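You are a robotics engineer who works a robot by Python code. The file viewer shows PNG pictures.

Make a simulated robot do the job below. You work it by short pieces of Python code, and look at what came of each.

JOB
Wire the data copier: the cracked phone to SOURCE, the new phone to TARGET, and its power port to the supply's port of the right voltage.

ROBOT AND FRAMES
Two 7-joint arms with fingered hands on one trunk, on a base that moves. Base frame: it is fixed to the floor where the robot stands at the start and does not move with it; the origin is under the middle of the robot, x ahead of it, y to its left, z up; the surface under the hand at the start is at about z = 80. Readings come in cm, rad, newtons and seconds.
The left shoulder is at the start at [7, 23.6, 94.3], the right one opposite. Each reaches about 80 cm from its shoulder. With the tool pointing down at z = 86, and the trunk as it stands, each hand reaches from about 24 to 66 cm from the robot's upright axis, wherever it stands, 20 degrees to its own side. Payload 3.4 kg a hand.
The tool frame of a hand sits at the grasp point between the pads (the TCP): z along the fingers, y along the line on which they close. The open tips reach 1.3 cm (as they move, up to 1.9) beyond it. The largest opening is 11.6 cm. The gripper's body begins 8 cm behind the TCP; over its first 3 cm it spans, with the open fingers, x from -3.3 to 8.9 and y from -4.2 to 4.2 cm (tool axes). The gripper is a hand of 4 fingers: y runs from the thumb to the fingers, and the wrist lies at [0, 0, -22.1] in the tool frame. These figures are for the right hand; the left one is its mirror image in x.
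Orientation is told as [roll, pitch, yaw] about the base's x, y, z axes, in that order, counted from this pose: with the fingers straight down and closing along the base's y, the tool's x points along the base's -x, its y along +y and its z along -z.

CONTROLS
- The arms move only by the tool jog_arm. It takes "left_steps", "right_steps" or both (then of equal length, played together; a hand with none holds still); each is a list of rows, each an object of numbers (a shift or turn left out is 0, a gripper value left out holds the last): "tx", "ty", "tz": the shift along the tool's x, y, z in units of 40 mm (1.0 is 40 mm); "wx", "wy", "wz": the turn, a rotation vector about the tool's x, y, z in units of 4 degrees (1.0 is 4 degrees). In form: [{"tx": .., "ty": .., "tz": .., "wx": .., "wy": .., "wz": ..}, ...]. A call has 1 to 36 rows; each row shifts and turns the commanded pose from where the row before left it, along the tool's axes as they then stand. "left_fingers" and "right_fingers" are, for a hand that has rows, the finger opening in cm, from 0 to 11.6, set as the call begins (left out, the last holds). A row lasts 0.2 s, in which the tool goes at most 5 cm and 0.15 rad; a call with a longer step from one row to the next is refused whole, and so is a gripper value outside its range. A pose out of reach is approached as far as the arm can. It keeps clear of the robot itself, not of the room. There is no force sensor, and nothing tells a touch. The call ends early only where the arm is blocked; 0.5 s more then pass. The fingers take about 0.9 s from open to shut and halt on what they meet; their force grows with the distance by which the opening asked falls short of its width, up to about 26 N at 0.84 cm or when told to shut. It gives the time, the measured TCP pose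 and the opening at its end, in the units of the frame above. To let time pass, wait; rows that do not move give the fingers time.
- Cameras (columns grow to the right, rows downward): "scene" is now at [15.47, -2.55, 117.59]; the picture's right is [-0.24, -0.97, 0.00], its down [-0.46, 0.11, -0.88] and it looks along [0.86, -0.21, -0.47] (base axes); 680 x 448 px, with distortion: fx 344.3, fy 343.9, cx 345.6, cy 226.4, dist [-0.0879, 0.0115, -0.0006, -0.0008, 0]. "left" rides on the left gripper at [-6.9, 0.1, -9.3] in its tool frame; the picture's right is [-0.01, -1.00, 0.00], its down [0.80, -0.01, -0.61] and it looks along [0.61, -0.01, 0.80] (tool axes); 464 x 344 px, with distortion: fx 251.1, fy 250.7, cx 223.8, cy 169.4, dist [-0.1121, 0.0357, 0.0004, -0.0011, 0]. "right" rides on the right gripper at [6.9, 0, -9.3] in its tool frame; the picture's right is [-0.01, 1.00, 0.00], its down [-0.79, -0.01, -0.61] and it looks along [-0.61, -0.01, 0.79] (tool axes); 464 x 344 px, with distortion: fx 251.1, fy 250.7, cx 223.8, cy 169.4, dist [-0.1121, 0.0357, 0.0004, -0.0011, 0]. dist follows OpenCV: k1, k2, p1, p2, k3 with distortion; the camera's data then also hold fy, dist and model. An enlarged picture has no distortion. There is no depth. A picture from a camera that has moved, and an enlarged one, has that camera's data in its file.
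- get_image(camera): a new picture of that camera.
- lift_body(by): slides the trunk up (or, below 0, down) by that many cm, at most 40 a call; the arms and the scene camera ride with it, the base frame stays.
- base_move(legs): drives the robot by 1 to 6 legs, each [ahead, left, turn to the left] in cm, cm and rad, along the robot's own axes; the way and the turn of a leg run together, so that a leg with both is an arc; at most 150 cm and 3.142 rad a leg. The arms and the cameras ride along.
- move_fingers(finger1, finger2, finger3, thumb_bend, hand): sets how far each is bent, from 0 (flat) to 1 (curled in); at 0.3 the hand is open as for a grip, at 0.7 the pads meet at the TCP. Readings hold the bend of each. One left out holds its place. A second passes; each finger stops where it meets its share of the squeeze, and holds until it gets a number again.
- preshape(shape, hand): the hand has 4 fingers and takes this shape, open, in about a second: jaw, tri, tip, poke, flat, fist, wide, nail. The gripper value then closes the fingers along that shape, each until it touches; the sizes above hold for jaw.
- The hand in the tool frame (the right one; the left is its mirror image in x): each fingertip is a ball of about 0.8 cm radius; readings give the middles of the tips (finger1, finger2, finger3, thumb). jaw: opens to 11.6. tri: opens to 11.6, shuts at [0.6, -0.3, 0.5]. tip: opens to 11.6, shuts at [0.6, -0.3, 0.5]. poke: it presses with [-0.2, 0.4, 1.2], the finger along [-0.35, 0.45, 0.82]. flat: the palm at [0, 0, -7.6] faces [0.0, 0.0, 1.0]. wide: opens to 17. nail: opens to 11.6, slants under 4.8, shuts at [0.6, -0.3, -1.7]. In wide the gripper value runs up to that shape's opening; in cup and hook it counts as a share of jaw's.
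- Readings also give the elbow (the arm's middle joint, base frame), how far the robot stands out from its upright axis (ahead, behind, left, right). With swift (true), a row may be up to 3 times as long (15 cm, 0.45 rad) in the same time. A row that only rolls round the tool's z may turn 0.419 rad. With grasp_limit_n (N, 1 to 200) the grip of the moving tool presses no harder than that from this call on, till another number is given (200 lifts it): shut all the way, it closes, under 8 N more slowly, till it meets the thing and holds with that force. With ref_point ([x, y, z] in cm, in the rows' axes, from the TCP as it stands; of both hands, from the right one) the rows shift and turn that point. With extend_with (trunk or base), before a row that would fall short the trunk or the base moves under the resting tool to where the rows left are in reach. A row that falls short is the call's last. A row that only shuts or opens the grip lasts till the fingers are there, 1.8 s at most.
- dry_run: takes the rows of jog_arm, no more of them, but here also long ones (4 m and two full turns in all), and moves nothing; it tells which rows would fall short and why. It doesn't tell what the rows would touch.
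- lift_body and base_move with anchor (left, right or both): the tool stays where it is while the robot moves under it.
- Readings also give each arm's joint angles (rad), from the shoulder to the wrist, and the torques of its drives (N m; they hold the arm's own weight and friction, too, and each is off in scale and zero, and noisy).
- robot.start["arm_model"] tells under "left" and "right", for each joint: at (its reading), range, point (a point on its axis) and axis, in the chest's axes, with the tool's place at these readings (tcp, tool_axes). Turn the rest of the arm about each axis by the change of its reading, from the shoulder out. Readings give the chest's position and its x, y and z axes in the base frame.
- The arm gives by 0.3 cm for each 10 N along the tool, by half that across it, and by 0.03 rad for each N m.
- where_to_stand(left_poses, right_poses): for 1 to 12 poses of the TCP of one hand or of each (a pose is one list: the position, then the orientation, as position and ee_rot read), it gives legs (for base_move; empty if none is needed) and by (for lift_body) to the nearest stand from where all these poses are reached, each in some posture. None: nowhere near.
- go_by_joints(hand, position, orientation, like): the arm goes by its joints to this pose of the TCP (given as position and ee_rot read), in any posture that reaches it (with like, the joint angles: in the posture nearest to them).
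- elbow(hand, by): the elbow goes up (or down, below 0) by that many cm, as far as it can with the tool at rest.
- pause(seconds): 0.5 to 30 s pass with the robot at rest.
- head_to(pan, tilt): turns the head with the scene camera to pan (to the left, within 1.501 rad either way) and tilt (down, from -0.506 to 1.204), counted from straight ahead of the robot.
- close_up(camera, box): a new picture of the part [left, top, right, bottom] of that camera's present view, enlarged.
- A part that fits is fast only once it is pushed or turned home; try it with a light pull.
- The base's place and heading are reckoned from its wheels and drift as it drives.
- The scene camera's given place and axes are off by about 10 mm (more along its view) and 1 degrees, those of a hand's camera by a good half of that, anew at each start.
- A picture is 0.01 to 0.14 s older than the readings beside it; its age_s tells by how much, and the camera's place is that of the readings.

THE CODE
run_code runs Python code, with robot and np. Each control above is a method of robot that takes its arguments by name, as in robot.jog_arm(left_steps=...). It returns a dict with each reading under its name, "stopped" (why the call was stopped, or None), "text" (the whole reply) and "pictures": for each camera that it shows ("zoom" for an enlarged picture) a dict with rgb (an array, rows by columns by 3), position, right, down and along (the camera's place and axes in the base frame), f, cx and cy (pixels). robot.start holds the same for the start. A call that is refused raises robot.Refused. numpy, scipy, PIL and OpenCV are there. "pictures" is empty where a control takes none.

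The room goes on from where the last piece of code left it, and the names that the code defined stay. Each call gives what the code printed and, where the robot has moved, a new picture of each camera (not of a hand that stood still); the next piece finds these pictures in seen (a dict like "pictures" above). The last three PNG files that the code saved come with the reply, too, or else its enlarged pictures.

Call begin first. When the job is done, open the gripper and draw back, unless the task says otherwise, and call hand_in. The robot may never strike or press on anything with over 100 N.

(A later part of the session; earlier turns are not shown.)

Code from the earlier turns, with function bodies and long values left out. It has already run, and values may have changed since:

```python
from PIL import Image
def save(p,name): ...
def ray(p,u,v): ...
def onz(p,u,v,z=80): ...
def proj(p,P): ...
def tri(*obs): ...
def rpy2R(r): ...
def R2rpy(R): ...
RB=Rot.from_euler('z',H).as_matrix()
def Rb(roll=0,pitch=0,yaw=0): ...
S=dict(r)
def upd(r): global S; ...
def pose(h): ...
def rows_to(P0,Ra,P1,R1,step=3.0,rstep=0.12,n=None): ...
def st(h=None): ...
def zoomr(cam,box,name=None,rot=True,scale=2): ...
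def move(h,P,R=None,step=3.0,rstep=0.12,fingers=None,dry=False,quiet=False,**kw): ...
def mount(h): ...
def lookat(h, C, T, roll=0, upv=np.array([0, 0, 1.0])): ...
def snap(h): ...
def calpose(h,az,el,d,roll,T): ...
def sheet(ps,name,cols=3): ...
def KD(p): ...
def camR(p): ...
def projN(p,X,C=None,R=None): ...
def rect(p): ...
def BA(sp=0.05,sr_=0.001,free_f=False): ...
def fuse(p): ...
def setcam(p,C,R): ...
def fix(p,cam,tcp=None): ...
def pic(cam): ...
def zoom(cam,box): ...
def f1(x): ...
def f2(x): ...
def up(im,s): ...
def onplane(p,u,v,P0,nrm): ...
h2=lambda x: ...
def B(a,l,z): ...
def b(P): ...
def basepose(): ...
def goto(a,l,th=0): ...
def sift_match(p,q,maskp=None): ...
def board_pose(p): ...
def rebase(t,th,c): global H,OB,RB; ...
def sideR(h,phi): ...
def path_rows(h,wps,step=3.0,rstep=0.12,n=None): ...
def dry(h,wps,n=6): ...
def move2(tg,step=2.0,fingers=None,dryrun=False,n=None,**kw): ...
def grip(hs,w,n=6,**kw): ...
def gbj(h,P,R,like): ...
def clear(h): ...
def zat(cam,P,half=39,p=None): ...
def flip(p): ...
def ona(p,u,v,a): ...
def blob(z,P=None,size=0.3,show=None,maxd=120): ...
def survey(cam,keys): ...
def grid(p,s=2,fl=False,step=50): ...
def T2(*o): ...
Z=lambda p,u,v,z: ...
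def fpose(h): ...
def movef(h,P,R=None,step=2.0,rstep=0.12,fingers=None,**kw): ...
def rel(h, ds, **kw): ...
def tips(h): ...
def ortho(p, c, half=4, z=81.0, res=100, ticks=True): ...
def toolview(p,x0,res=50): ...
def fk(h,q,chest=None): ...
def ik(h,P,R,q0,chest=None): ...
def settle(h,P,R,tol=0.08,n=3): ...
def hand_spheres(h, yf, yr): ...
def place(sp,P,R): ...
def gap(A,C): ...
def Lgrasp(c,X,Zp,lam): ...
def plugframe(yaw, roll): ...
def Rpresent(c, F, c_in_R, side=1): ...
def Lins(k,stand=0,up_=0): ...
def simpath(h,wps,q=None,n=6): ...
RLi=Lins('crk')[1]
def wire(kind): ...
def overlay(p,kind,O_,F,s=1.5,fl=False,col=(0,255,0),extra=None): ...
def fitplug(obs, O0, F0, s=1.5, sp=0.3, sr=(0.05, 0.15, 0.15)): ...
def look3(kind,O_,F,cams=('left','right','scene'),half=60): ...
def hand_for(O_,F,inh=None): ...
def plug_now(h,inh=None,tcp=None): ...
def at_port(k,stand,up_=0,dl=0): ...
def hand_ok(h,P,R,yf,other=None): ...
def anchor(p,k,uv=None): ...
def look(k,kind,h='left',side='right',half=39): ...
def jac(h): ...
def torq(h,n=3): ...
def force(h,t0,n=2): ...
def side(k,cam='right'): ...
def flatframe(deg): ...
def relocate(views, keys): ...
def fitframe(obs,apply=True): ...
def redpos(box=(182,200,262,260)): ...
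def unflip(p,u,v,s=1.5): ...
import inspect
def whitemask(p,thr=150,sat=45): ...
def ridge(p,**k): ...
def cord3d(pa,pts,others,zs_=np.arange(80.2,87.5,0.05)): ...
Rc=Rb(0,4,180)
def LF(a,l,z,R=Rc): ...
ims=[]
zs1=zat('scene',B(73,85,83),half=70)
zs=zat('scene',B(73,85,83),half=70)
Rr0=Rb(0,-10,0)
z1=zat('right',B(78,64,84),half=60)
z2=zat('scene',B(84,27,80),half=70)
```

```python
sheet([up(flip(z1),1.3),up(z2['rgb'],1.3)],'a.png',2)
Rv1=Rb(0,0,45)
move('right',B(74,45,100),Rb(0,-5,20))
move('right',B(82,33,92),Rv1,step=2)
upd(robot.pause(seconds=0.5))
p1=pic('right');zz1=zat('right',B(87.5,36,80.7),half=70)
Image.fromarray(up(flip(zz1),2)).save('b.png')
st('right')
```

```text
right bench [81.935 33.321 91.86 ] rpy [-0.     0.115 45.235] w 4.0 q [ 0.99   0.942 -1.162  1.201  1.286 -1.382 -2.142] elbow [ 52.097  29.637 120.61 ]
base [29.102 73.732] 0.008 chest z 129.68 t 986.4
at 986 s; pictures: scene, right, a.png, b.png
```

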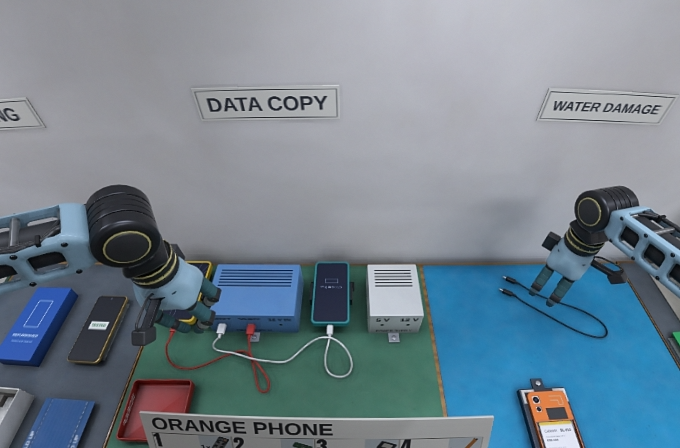

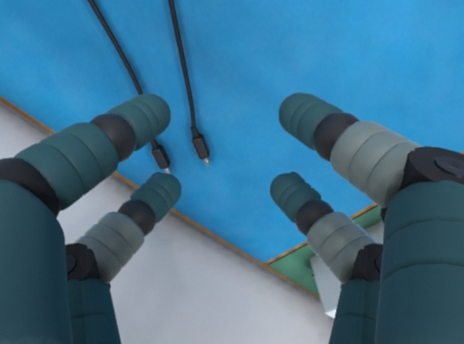

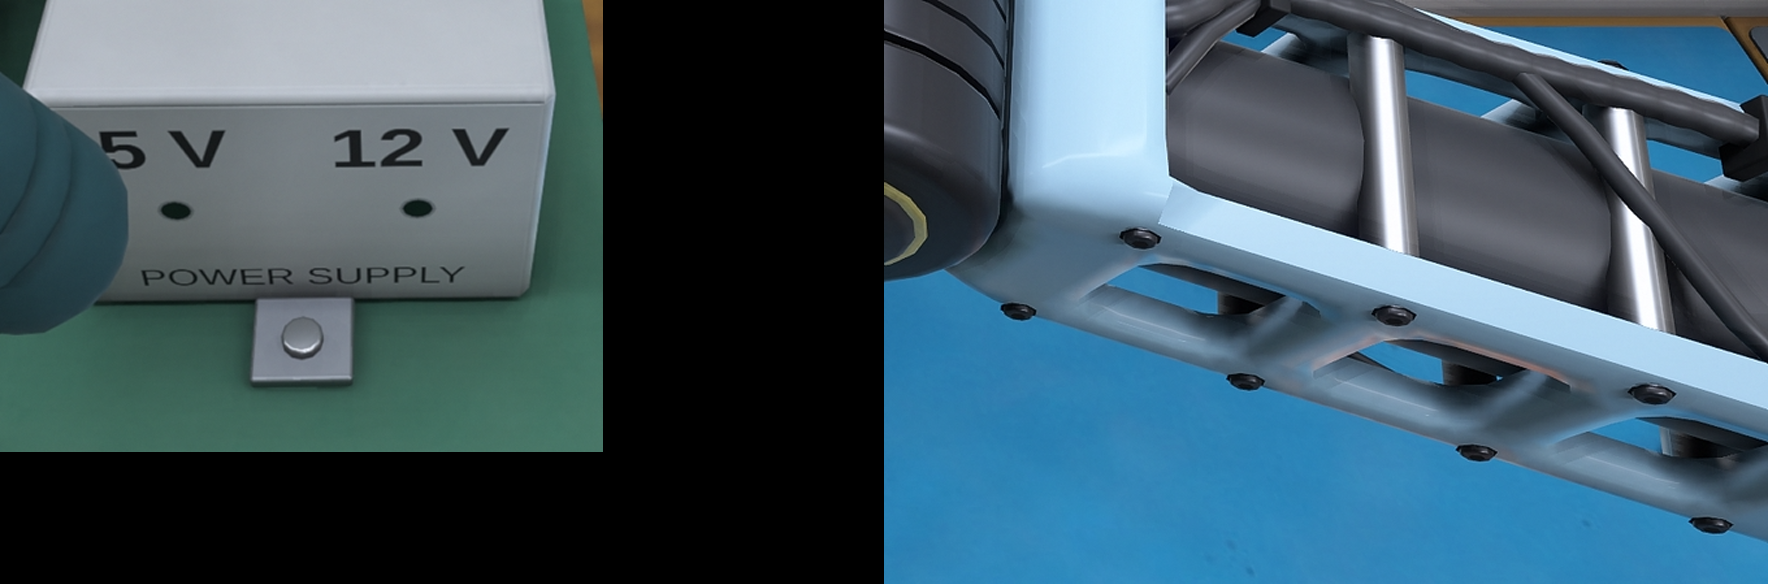

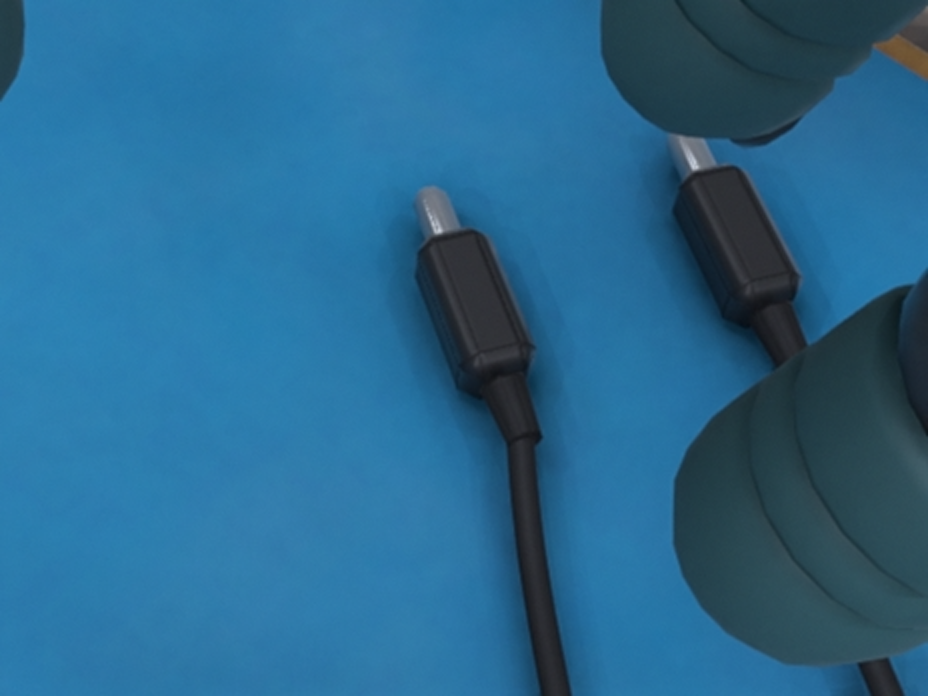

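```python
import linecache
ks=[k for k in linecache.cache if k.startswith('code')]
print(len(ks))
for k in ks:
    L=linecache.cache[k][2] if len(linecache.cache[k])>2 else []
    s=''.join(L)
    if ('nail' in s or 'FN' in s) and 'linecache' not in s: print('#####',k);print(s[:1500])
```

```text
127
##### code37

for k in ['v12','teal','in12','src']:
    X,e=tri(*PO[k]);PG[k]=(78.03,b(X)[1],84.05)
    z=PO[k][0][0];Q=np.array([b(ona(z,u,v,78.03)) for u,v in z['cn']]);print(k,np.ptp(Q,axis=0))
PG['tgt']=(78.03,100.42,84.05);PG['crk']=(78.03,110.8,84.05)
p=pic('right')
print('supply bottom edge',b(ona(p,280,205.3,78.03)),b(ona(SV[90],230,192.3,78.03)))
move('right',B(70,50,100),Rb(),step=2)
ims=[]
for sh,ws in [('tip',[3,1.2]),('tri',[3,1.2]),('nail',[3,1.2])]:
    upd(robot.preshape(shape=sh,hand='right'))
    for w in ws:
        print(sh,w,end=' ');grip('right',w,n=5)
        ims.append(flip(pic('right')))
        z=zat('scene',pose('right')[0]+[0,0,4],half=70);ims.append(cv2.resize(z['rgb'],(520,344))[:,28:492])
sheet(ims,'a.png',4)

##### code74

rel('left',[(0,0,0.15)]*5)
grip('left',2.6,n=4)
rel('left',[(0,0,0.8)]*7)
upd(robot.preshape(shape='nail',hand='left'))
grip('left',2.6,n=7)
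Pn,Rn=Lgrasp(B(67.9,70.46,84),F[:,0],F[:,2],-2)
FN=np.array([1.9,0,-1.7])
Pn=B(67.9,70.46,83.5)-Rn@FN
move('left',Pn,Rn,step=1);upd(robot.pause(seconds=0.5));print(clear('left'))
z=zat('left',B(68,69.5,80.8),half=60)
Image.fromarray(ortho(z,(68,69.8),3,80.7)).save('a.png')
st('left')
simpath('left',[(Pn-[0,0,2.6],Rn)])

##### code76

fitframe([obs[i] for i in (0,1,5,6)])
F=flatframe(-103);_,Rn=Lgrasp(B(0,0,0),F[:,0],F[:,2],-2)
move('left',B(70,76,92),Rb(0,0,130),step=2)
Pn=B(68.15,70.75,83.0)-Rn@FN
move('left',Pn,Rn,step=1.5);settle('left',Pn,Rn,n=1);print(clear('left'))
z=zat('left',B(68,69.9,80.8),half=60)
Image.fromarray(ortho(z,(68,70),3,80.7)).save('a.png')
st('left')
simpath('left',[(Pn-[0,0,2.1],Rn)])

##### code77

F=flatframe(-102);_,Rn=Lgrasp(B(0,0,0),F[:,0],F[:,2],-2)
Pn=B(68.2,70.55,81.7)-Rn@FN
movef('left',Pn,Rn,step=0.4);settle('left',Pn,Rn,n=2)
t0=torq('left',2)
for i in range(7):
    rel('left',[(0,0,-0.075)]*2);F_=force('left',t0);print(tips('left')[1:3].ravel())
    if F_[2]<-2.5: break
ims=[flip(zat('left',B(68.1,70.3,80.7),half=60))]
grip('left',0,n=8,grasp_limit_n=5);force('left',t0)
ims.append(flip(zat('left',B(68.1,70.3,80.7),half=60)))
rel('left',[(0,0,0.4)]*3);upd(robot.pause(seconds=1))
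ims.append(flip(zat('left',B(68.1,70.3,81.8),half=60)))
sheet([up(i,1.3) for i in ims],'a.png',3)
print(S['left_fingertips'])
at 986 s; pictures: none, as the robot has not moved
```

```python
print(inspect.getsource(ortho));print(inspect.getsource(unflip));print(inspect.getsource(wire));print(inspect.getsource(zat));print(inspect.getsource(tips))
o=ortho(zz1,(87,35.5),4.5,z=80.9)
print(type(o),getattr(o,'shape',None))
Image.fromarray(o).save('a.png')
```

```text
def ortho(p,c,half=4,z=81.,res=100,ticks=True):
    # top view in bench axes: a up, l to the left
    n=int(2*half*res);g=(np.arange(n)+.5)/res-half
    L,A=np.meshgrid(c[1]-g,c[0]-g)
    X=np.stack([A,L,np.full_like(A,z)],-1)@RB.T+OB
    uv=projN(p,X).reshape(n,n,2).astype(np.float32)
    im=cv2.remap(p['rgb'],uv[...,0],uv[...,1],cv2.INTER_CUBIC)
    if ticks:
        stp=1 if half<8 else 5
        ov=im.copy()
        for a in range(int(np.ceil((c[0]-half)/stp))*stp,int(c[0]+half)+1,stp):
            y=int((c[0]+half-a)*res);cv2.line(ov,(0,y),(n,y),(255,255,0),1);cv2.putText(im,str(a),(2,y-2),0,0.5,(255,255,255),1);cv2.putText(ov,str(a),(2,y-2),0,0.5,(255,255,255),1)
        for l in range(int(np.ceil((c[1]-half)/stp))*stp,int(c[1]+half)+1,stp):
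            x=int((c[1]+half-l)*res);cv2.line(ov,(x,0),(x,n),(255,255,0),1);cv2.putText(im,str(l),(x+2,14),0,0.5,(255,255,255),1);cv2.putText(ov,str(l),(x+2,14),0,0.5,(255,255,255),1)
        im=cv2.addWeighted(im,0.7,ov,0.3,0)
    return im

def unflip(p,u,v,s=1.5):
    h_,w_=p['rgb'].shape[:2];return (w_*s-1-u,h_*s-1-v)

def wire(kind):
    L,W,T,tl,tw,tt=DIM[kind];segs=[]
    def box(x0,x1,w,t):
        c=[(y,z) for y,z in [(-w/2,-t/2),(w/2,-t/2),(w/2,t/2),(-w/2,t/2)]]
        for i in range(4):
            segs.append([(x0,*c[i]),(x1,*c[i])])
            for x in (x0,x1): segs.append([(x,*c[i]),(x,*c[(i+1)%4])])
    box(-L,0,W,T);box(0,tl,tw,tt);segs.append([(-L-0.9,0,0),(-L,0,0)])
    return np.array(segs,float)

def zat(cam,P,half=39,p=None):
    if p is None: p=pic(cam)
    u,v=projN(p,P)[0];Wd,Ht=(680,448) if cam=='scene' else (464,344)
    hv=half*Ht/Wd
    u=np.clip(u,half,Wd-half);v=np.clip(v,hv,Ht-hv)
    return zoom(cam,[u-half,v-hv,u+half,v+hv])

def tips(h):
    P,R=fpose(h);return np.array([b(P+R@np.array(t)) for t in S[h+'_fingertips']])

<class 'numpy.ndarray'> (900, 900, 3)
at 986 s; pictures: a.png
```

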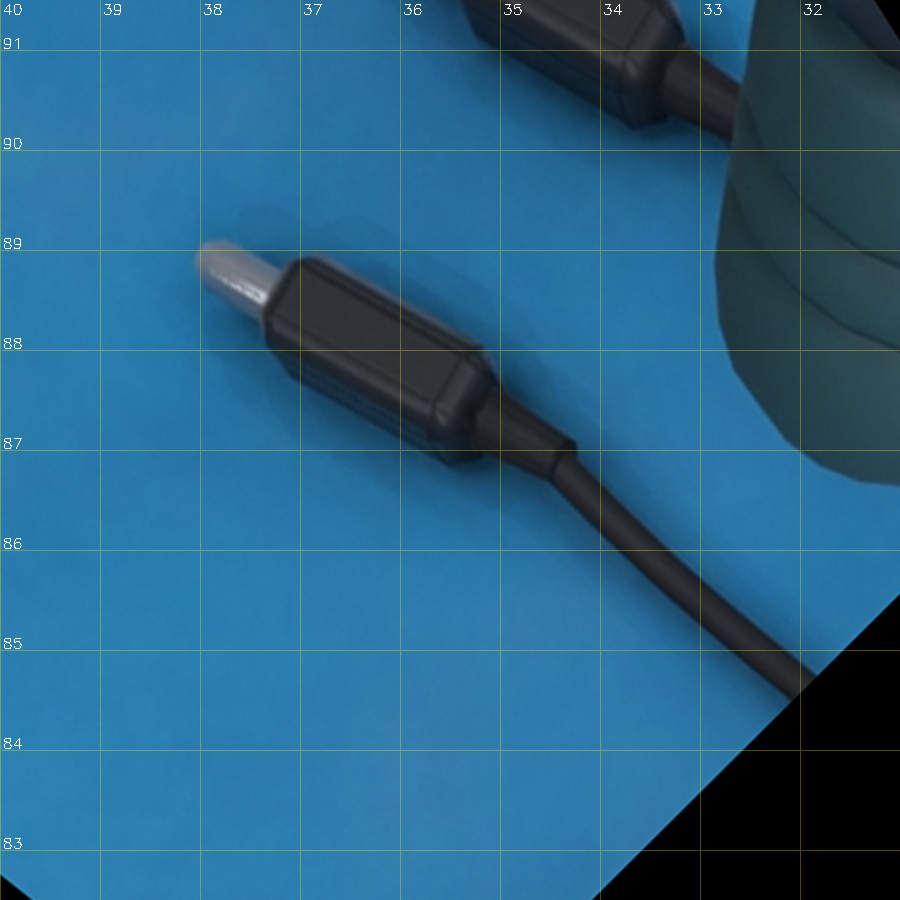

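```python
FNR=np.array([-1.9,0,-1.7])
def RN(a,l,z,R): return B(a,l,z)-R@FNR
def pl(P,R): return [float(x) for x in P]+[float(x) for x in R2rpy(R)]
Rp=Rb(0,2,61)
for name,ps in [('pick',[pl(RN(87.75,35.75,80.9,Rp),Rp)]),('in12',[pl(RN(76.6,88.08,84,Rb(0,0,0)),Rb(0,0,0)),pl(RN(73,88.08,90,Rb(0,0,0)),Rb(0,0,0))]),('v12',[pl(RN(76.6,61.6,84,Rb(0,0,0)),Rb(0,0,0))])]:
    r=robot.where_to_stand(right_poses=ps);print(name,r['text'][:300])
print([ (j['range']) for j in robot.start['arm_model']['right']['joints']] if 'joints' in robot.start['arm_model']['right'] else robot.start['arm_model']['right'])
```

```text
pick legs: [[7.5, -15.0, 0.0]]
by: -10.0
in12 legs: [[7.5, 7.5, 0.0]]
by: -10.0
v12 legs: []
by: -10.0
{'at': [2.74889, 0.81263, -2.15566, 1.4399, 2.27242, -2.01167, -1.02014], 'range': [[-1.15192, 2.96706], [-0.40143, 2.56563], [-2.56563, 2.56563], [0.03491, 2.51327], [-2.86234, 2.86234], [-2.00713, 2.00713], [-3.00197, 3.00197]], 'point': [[6.74, -16.86, 0.04], [6.74, -23.55, 0.04], [8.89, -29.5, 5.26], [16.01, -41.75, 18.45], [23.94, -39.43, 24.3], [39.81, -29.65, 33.17], [39.83, -29.65, 27.67]], 'axis': [[0.0, -1.0, 0.0006], [0.9249, -0.0002, -0.3802], [0.2614, -0.7257, 0.6364], [-0.6187, 0.3801, 0.6875], [0.7686, 0.4739, 0.4297], [0.5235, -0.852, 0.0033], [0.0046, -0.0011, -1.0]], 'slides': [False, False, False, False, False, False, False], 'tcp': [39.91, -29.67, 11.03], 'tool_axes': [[-1.0, -0.0003, -0.0046], [-0.0003, 1.0, -0.0011], [0.0046, -0.0011, -1.0]]}
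at 986 s; pictures: scene
```

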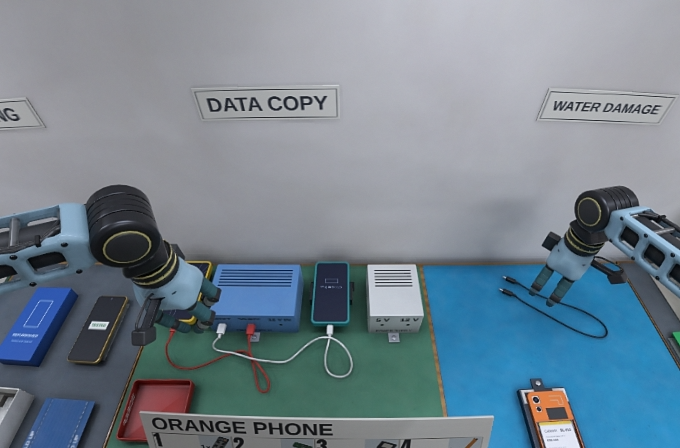

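```python
R0=Rb(0,0,0)
for bl in [73.73,77,80,82]:
    dl=73.73-bl
    print('base l',bl,end=': ')
    dry('right',[(RN(72,55,95,R0),R0),(RN(73,88.08+dl,92,R0),R0),(RN(74,88.08+dl,84,R0),R0),(RN(77,88.08+dl,84,R0),R0)],n=6)
C0,A0=np.array(S['chest position']),np.array(S['chest axes']).T
q0=np.array(S['right_joint angles'])
for (da,dl,dz) in [(0,0,0),(0,0,-4),(0,0,-6),(0,-12,0),(0,-12,-4),(0,-15,-4)]:
    ch=(C0+RB@np.array([da,dl,dz]),A0)
    q,e=ik('right',RN(87.75,35.75,80.9,Rp),Rp,q0,ch);print((da,dl,dz),q.round(2),round(e,2),b(fk('right',q,ch)[2][3]).round(0))
for (da,dl,dz) in [(0,0,0),(0,6.3,0),(0,6.3,-4),(0,8.3,-4)]:
    ch=(C0+RB@np.array([da,dl,dz]),A0)
    q,e=ik('right',RN(77,88.08,84,R0),R0,np.array([0.9,0.3,-1.4,1.5,1.1,-1.2,-0.4]),ch);print((da,dl,dz),q.round(2),round(e,2),b(fk('right',q,ch)[2][3]).round(0))
print({k:v for k,v in robot.start.items() if 'stand' in k})
```

```text
base l 73.73: right every row is in reach
base l 77: right every row is in reach
base l 80: right every row is in reach
base l 82: right every row is in reach
(0, 0, 0) [ 1.01  0.36 -1.22  0.2   1.28 -1.05 -2.81] 1.56 [ 59.  43. 117.]
(0, 0, -4) [ 1.08  0.38 -1.2   0.21  1.26 -1.17 -2.81] 0.27 [ 60.  43. 114.]
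(0, 0, -6) [ 1.07  0.5  -1.22  0.44  1.25 -1.24 -2.7 ] 0.01 [ 59.  40. 112.]
(0, -12, 0) [ 1.02  0.17 -1.25  0.22  1.21 -1.11 -2.58] 0.17 [ 60.  36. 116.]
(0, -12, -4) [ 1.02  0.41 -1.28  0.67  1.18 -1.24 -2.37] 0.0 [ 59.  30. 113.]
(0, -15, -4) [ 1.03  0.36 -1.29  0.69  1.16 -1.25 -2.3 ] 0.0 [ 60.  28. 113.]
(0, 0, 0) [ 0.98 -0.4  -1.57  0.52  1.08 -1.16 -0.56] 1.78 [ 56.  64. 116.]
(0, 6.3, 0) [ 0.97 -0.21 -1.51  0.73  1.03 -1.26 -0.55] 0.0 [ 58.  65. 115.]
(0, 6.3, -4) [ 1.03 -0.13 -1.5   0.92  1.05 -1.36 -0.48] 0.0 [ 59.  63. 112.]
(0, 8.3, -4) [ 1.02 -0.05 -1.5   1.02  1.05 -1.38 -0.46] 0.0 [ 60.  63. 112.]
{'stands out': [64.2, 26.3, 35.3, 49.3]}
at 986 s; pictures: scene
```

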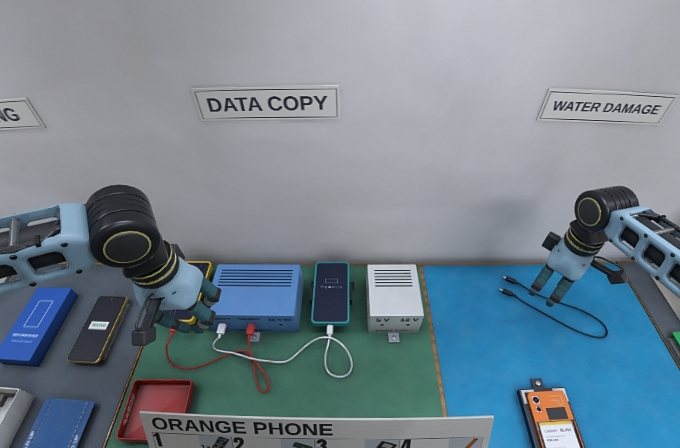

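```python
move('left',B(72,106,114),RLi)
move('right',B(80,42,100),Rb(0,0,45))
goto(29.1,60.5)
upd(robot.lift_body(by=-4))
upd(robot.preshape(shape='nail',hand='right'))
grip('right',2.4,n=7)
st()
move('right',RN(86.8,34.2,90,Rp),Rp,step=2)
move('right',RN(87.4,35.2,85,Rp),Rp,step=1)
upd(robot.pause(seconds=0.5))
zz2=zat('right',B(87.9,36,80.7),half=60)
sheet([ortho(zz2,(87.9,36),3,z=80.65),up(flip(zz2),1.7)],'a.png',2)
st('right')
```

```text
SHORT left 4.19 0.178 []
SHORT right 4.48 0.007 []
base (array([29.063, 60.62 ]), np.float64(0.008508154418204128))
right width 2.33 [[1.85, 2.0, -1.7], [-1.9, 1.94, -1.7], [-1.85, -1.91, -1.64], [1.87, -2.06, -1.65]] [0.66, 0.67, 0.66, 0.48]
left bench [ 67.735  92.673 109.77 ] rpy [   2.235   25.497 -151.289] w 0.61 q [ 1.845  1.588 -1.679  2.51   1.269 -1.562 -0.175] elbow [ 38.496 111.125 126.48 ]
right bench [76.238 26.511 96.16 ] rpy [-0.115 -0.115 44.834] w 2.33 q [ 1.025  1.15  -1.134  1.752  1.346 -1.538 -1.791] elbow [ 48.774  12.757 119.82 ]
base [29.072 60.625] 0.009 chest z 125.96 t 996.4
SHORT right 5.63 0.017 []
SHORT right 2.5 0.009 []
right bench [87.406 35.809 83.22 ] rpy [ 0.802  2.12  88.322] w 2.32 q [ 1.072  0.433 -1.29   0.845  1.164 -1.344 -2.704] elbow [ 59.65   27.752 114.27 ]
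base [29.072 60.625] 0.009 chest z 126.03 t 1001.3
at 1001 s; pictures: scene, right, left, a.png
```

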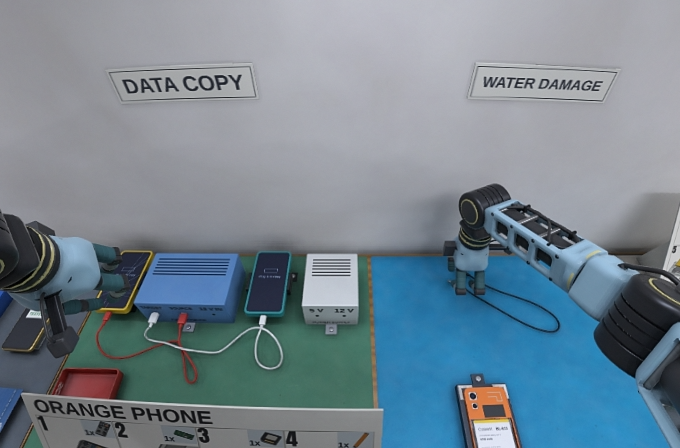

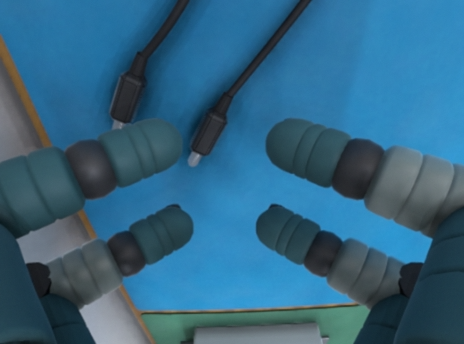

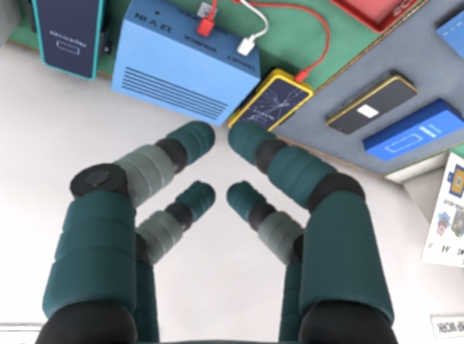

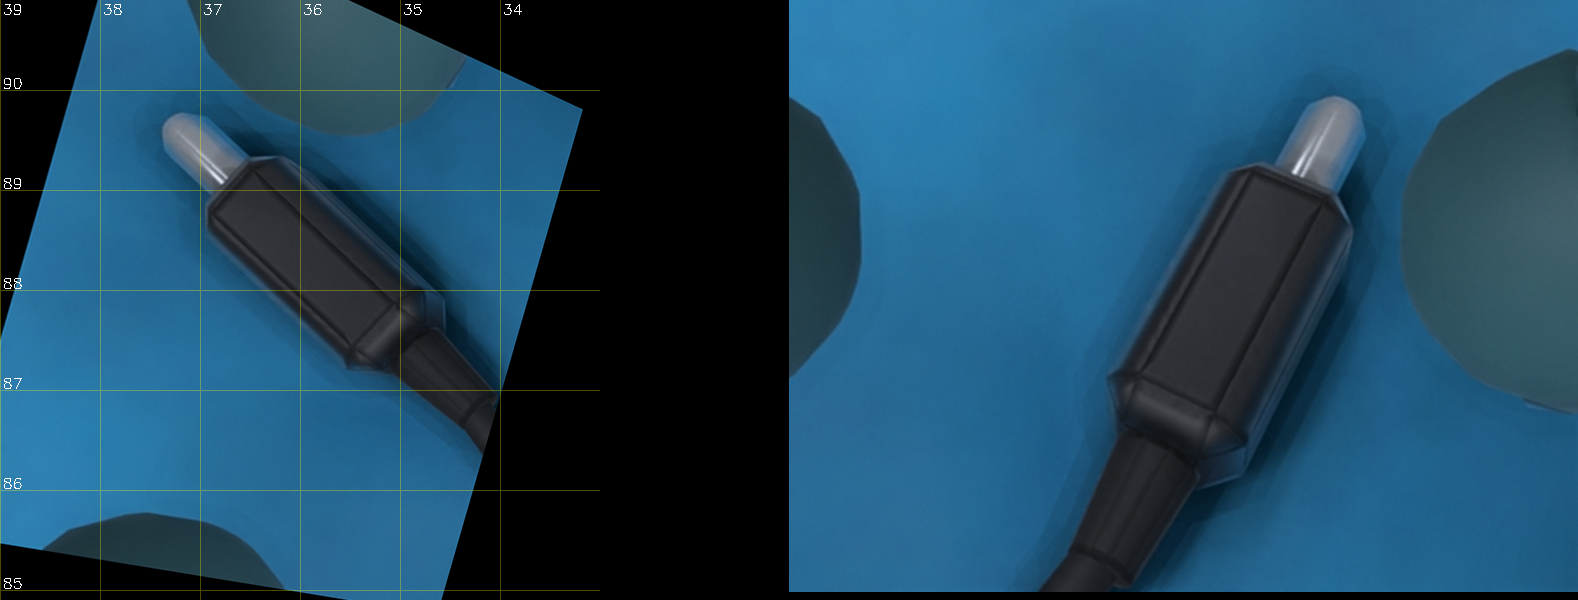

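```python
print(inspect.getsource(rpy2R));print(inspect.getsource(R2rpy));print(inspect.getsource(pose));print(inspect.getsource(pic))
import types,dis,builtins
used={}
def names(co):
    s_=set(i.argval for i in dis.get_instructions(co) if i.opname=='LOAD_GLOBAL')
    for c_ in co.co_consts:
        if isinstance(c_,types.CodeType): s_|=names(c_)
    return s_
for k_,v_ in list(globals().items()):
    if isinstance(v_,types.FunctionType) and v_.__code__.co_filename.startswith('code'):
        for n_ in names(v_.__code__):
            if n_ in globals() and not isinstance(globals()[n_],(types.FunctionType,types.ModuleType,type)): used.setdefault(n_,[]).append(k_)
print(used)
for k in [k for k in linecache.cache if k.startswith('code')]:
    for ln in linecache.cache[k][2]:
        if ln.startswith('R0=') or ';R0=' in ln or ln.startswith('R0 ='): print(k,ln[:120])
```

```text
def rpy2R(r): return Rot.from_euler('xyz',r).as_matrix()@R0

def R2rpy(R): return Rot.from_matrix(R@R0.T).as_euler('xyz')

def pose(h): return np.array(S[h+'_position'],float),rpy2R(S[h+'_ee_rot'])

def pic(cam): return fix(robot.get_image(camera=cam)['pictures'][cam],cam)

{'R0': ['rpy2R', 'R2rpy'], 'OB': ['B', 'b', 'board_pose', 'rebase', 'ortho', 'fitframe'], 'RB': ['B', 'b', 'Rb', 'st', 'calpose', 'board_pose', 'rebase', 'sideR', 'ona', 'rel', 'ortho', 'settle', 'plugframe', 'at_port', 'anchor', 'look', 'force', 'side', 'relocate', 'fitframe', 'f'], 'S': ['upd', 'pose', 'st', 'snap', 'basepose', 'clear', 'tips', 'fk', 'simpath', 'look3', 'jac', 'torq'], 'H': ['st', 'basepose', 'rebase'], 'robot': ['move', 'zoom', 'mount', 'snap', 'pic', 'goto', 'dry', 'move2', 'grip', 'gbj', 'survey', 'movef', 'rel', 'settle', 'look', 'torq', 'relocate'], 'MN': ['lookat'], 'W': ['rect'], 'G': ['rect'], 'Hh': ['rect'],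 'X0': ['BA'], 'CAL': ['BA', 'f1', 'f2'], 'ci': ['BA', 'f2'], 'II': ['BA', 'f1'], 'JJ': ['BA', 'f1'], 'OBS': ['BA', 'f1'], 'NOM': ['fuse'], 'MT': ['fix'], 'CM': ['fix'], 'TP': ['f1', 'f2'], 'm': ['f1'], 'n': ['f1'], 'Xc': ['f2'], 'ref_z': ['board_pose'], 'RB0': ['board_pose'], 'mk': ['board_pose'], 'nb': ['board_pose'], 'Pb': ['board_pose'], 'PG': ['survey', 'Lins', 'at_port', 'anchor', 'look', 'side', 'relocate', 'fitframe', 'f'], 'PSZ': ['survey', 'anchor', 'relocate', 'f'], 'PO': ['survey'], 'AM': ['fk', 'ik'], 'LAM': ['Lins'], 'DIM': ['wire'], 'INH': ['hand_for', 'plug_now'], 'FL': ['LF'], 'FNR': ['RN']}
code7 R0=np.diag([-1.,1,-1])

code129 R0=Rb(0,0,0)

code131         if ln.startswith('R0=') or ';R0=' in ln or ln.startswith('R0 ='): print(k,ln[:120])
at 1001 s; pictures: none, as the robot has not moved
```

```python
R0=np.diag([-1.,1,-1])
RD=Rb(0,0,0)
st()
print(np.abs(pose('right')[1]-fpose('right')[1]).max(), pose('right')[0]-fpose('right')[0])
zz2=zat('right',B(87.9,36,80.7),half=60)
Image.fromarray(ortho(zz2,(87.9,36),3,z=80.65)).save('a.png')
Rp=Rb(0,2,61)
move('right',RN(87.4,35.2,85,Rp),Rp,step=1)
upd(robot.pause(seconds=0.5))
zz2=zat('right',B(87.9,36,80.7),half=60)
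sheet([ortho(zz2,(87.9,36),3,z=80.65),up(flip(zz2),1.7)],'b.png',2)
st('right');print(clear('left'))
```

```text
left bench [ 67.843  92.684 109.58 ] rpy [   2.235   25.497 -151.289] w 0.61 q [ 1.847  1.59  -1.677  2.513  1.269 -1.562 -0.175] elbow [ 38.496 111.125 126.48 ]
right bench [87.406 35.809 83.22 ] rpy [ 0.802  2.12  88.322] w 2.32 q [ 1.072  0.433 -1.29   0.845  1.164 -1.344 -2.704] elbow [ 59.65   27.752 114.27 ]
base [29.072 60.625] 0.009 chest z 126.03 t 1001.3
0.0007178917931307954 [-0.11  -0.043 -0.021]
right bench [86.279 33.286 83.3  ] rpy [ 0.172  2.406 61.106] w 2.32 q [ 1.026  0.52  -1.23   0.939  1.136 -1.37  -2.243] elbow [ 58.49   25.528 113.82 ]
base [29.063 60.62 ] 0.009 chest z 126.03 t 1004.0
14.1
at 1004 s; pictures: scene, right, a.png, b.png
```

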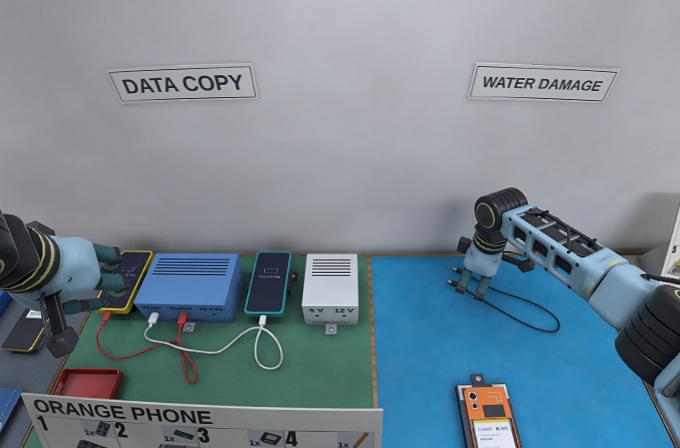

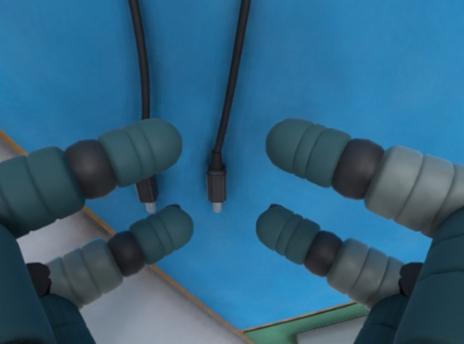

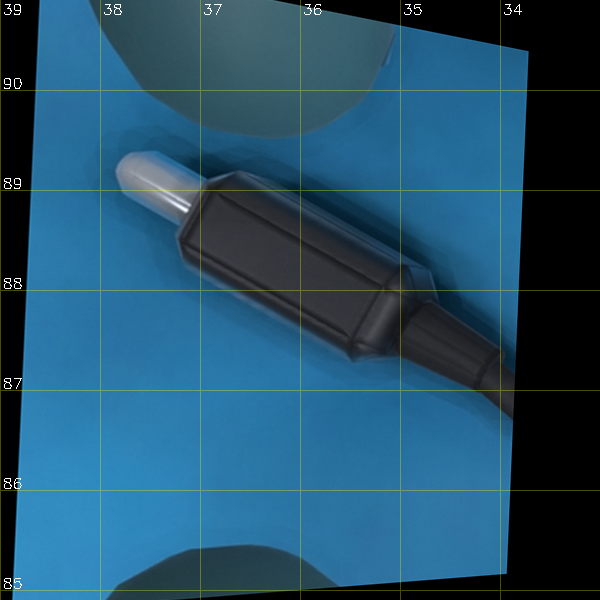

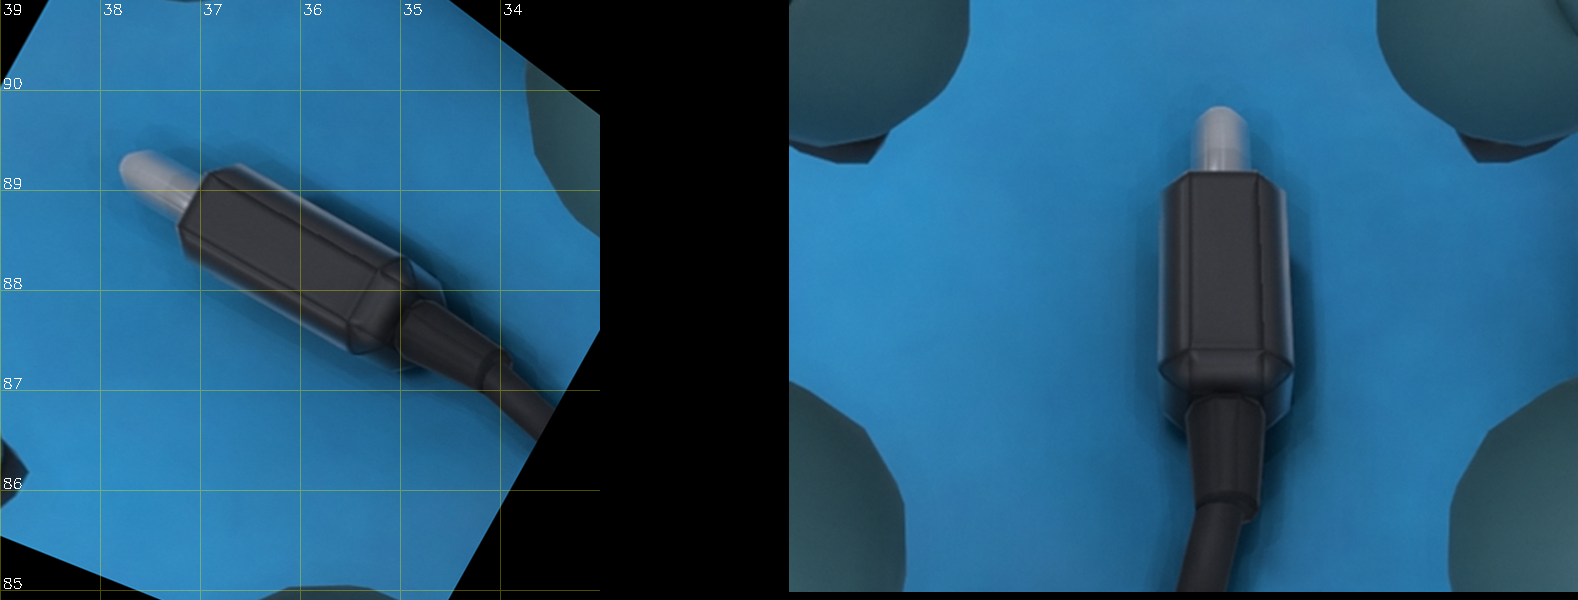

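```python
Fd=flatframe(61);Od=B(88.77,36.92,80.65)
Rp=Rb(0,1,61)
cP=Od-1.5*Fd[:,0];print(b(cP))
Pn=cP+[0,0,1.3]-Rp@FNR
movef('right',Pn+[0,0,1],Rp,step=0.7);movef('right',Pn,Rp,step=0.4);settle('right',Pn,Rp,n=2)
zz3=zat('right',cP,half=75)
print(tips('right'))
sheet([overlay(zz2,'D',Od,Fd,s=2,fl=True),overlay(zz3,'D',Od,Fd,s=2,fl=True,extra=[cP])],'a.png',2)
```

```text
[88.043 35.608 80.65 ]
right err [ 0.038  0.016 -0.002] [ 0.052 -0.011 -0.38 ]
[[84.509 33.33  82.013]
 [86.401 36.568 81.95 ]
 [89.731 34.635 81.89 ]
 [88.037 31.32  81.962]]
at 1009 s; pictures: scene, right, a.png
```

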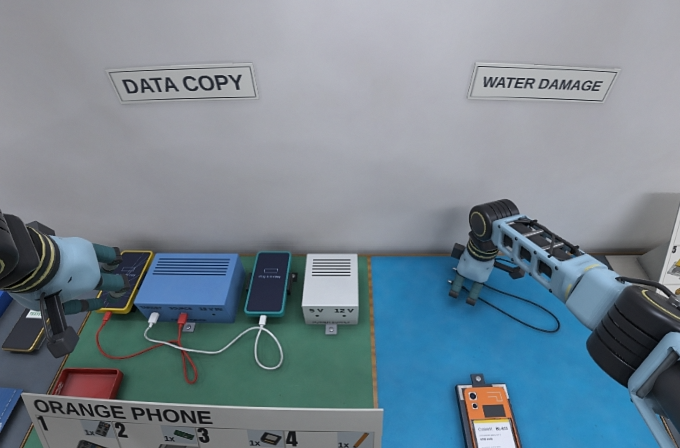

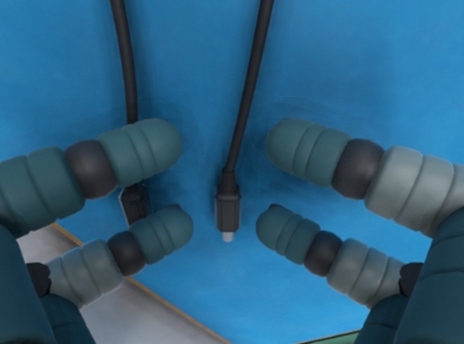

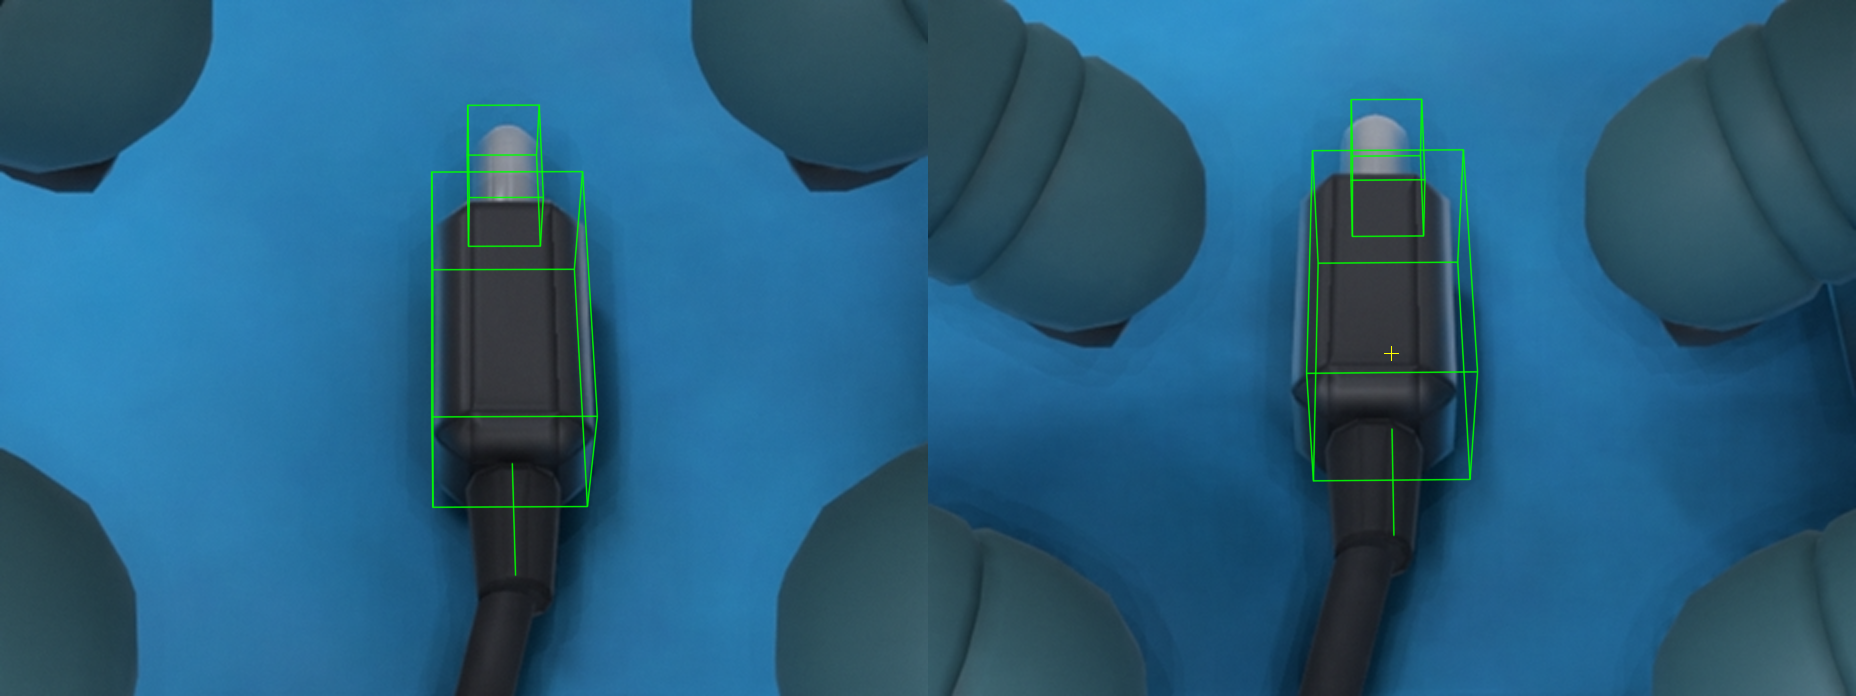

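```python
pp=pic('right');zq=zat('right',B(89.5,35,80.7),half=110)
sheet([ortho(zq,(89,34),4.5,z=80.65),ortho(zz1,(89,34),4.5,z=80.65)],'a.png',2)
```

```text
at 1009 s; pictures: a.png
```

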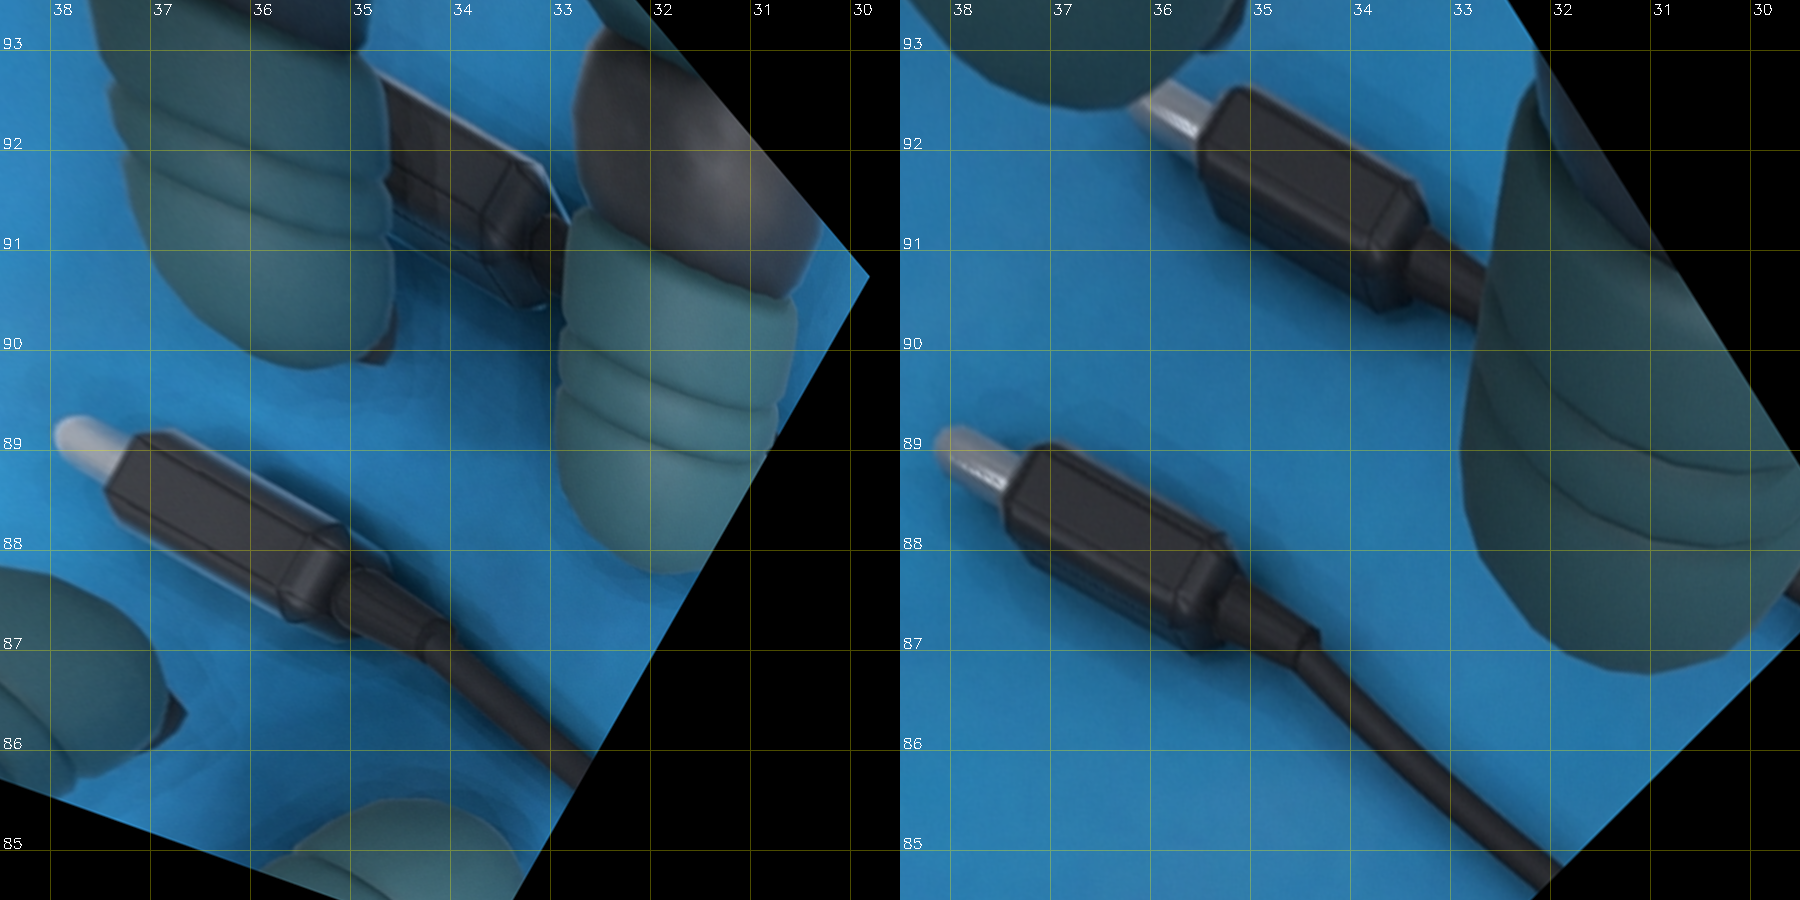

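```python
grip('right',1.7,n=6)
pp=pic('right');P_,R_=pp['tcp']
def onx(p,u,v,x):
    P_,R_=p['tcp'];o_,d_=ray(p,u,v);o_=R_.T@(o_-P_);d_=R_.T@d_;return o_+d_*(x-o_[0])/d_[0]
Image.fromarray(up(pp['rgb'],3)).save('a.png')
print(onx(zq,*(projN(zq,ray(seen['right'] if False else pp,92,170)[0]+ray(pp,92,170)[1]*10)[0]),1.87))
for uv in [(92,170),(160,145),(360,168),(290,146)]: print(uv,onx(pp,*uv,1.87))
```

```text
right width 1.69 [[1.93, 1.74, -1.72], [-1.87, 1.61, -1.63], [-1.92, -1.8, -1.71], [1.96, -1.73, -1.7]] [0.7, 0.7, 0.7, 0.48]
[ 1.87  -3.397 -3.005]
(92, 170) [ 1.87  -3.377 -3.018]
(160, 145) [ 1.87  -1.832 -1.824]
(360, 168) [ 1.87   3.543 -2.983]
(290, 146) [ 1.87   1.921 -1.917]
at 1011 s; pictures: scene, right, a.png
```

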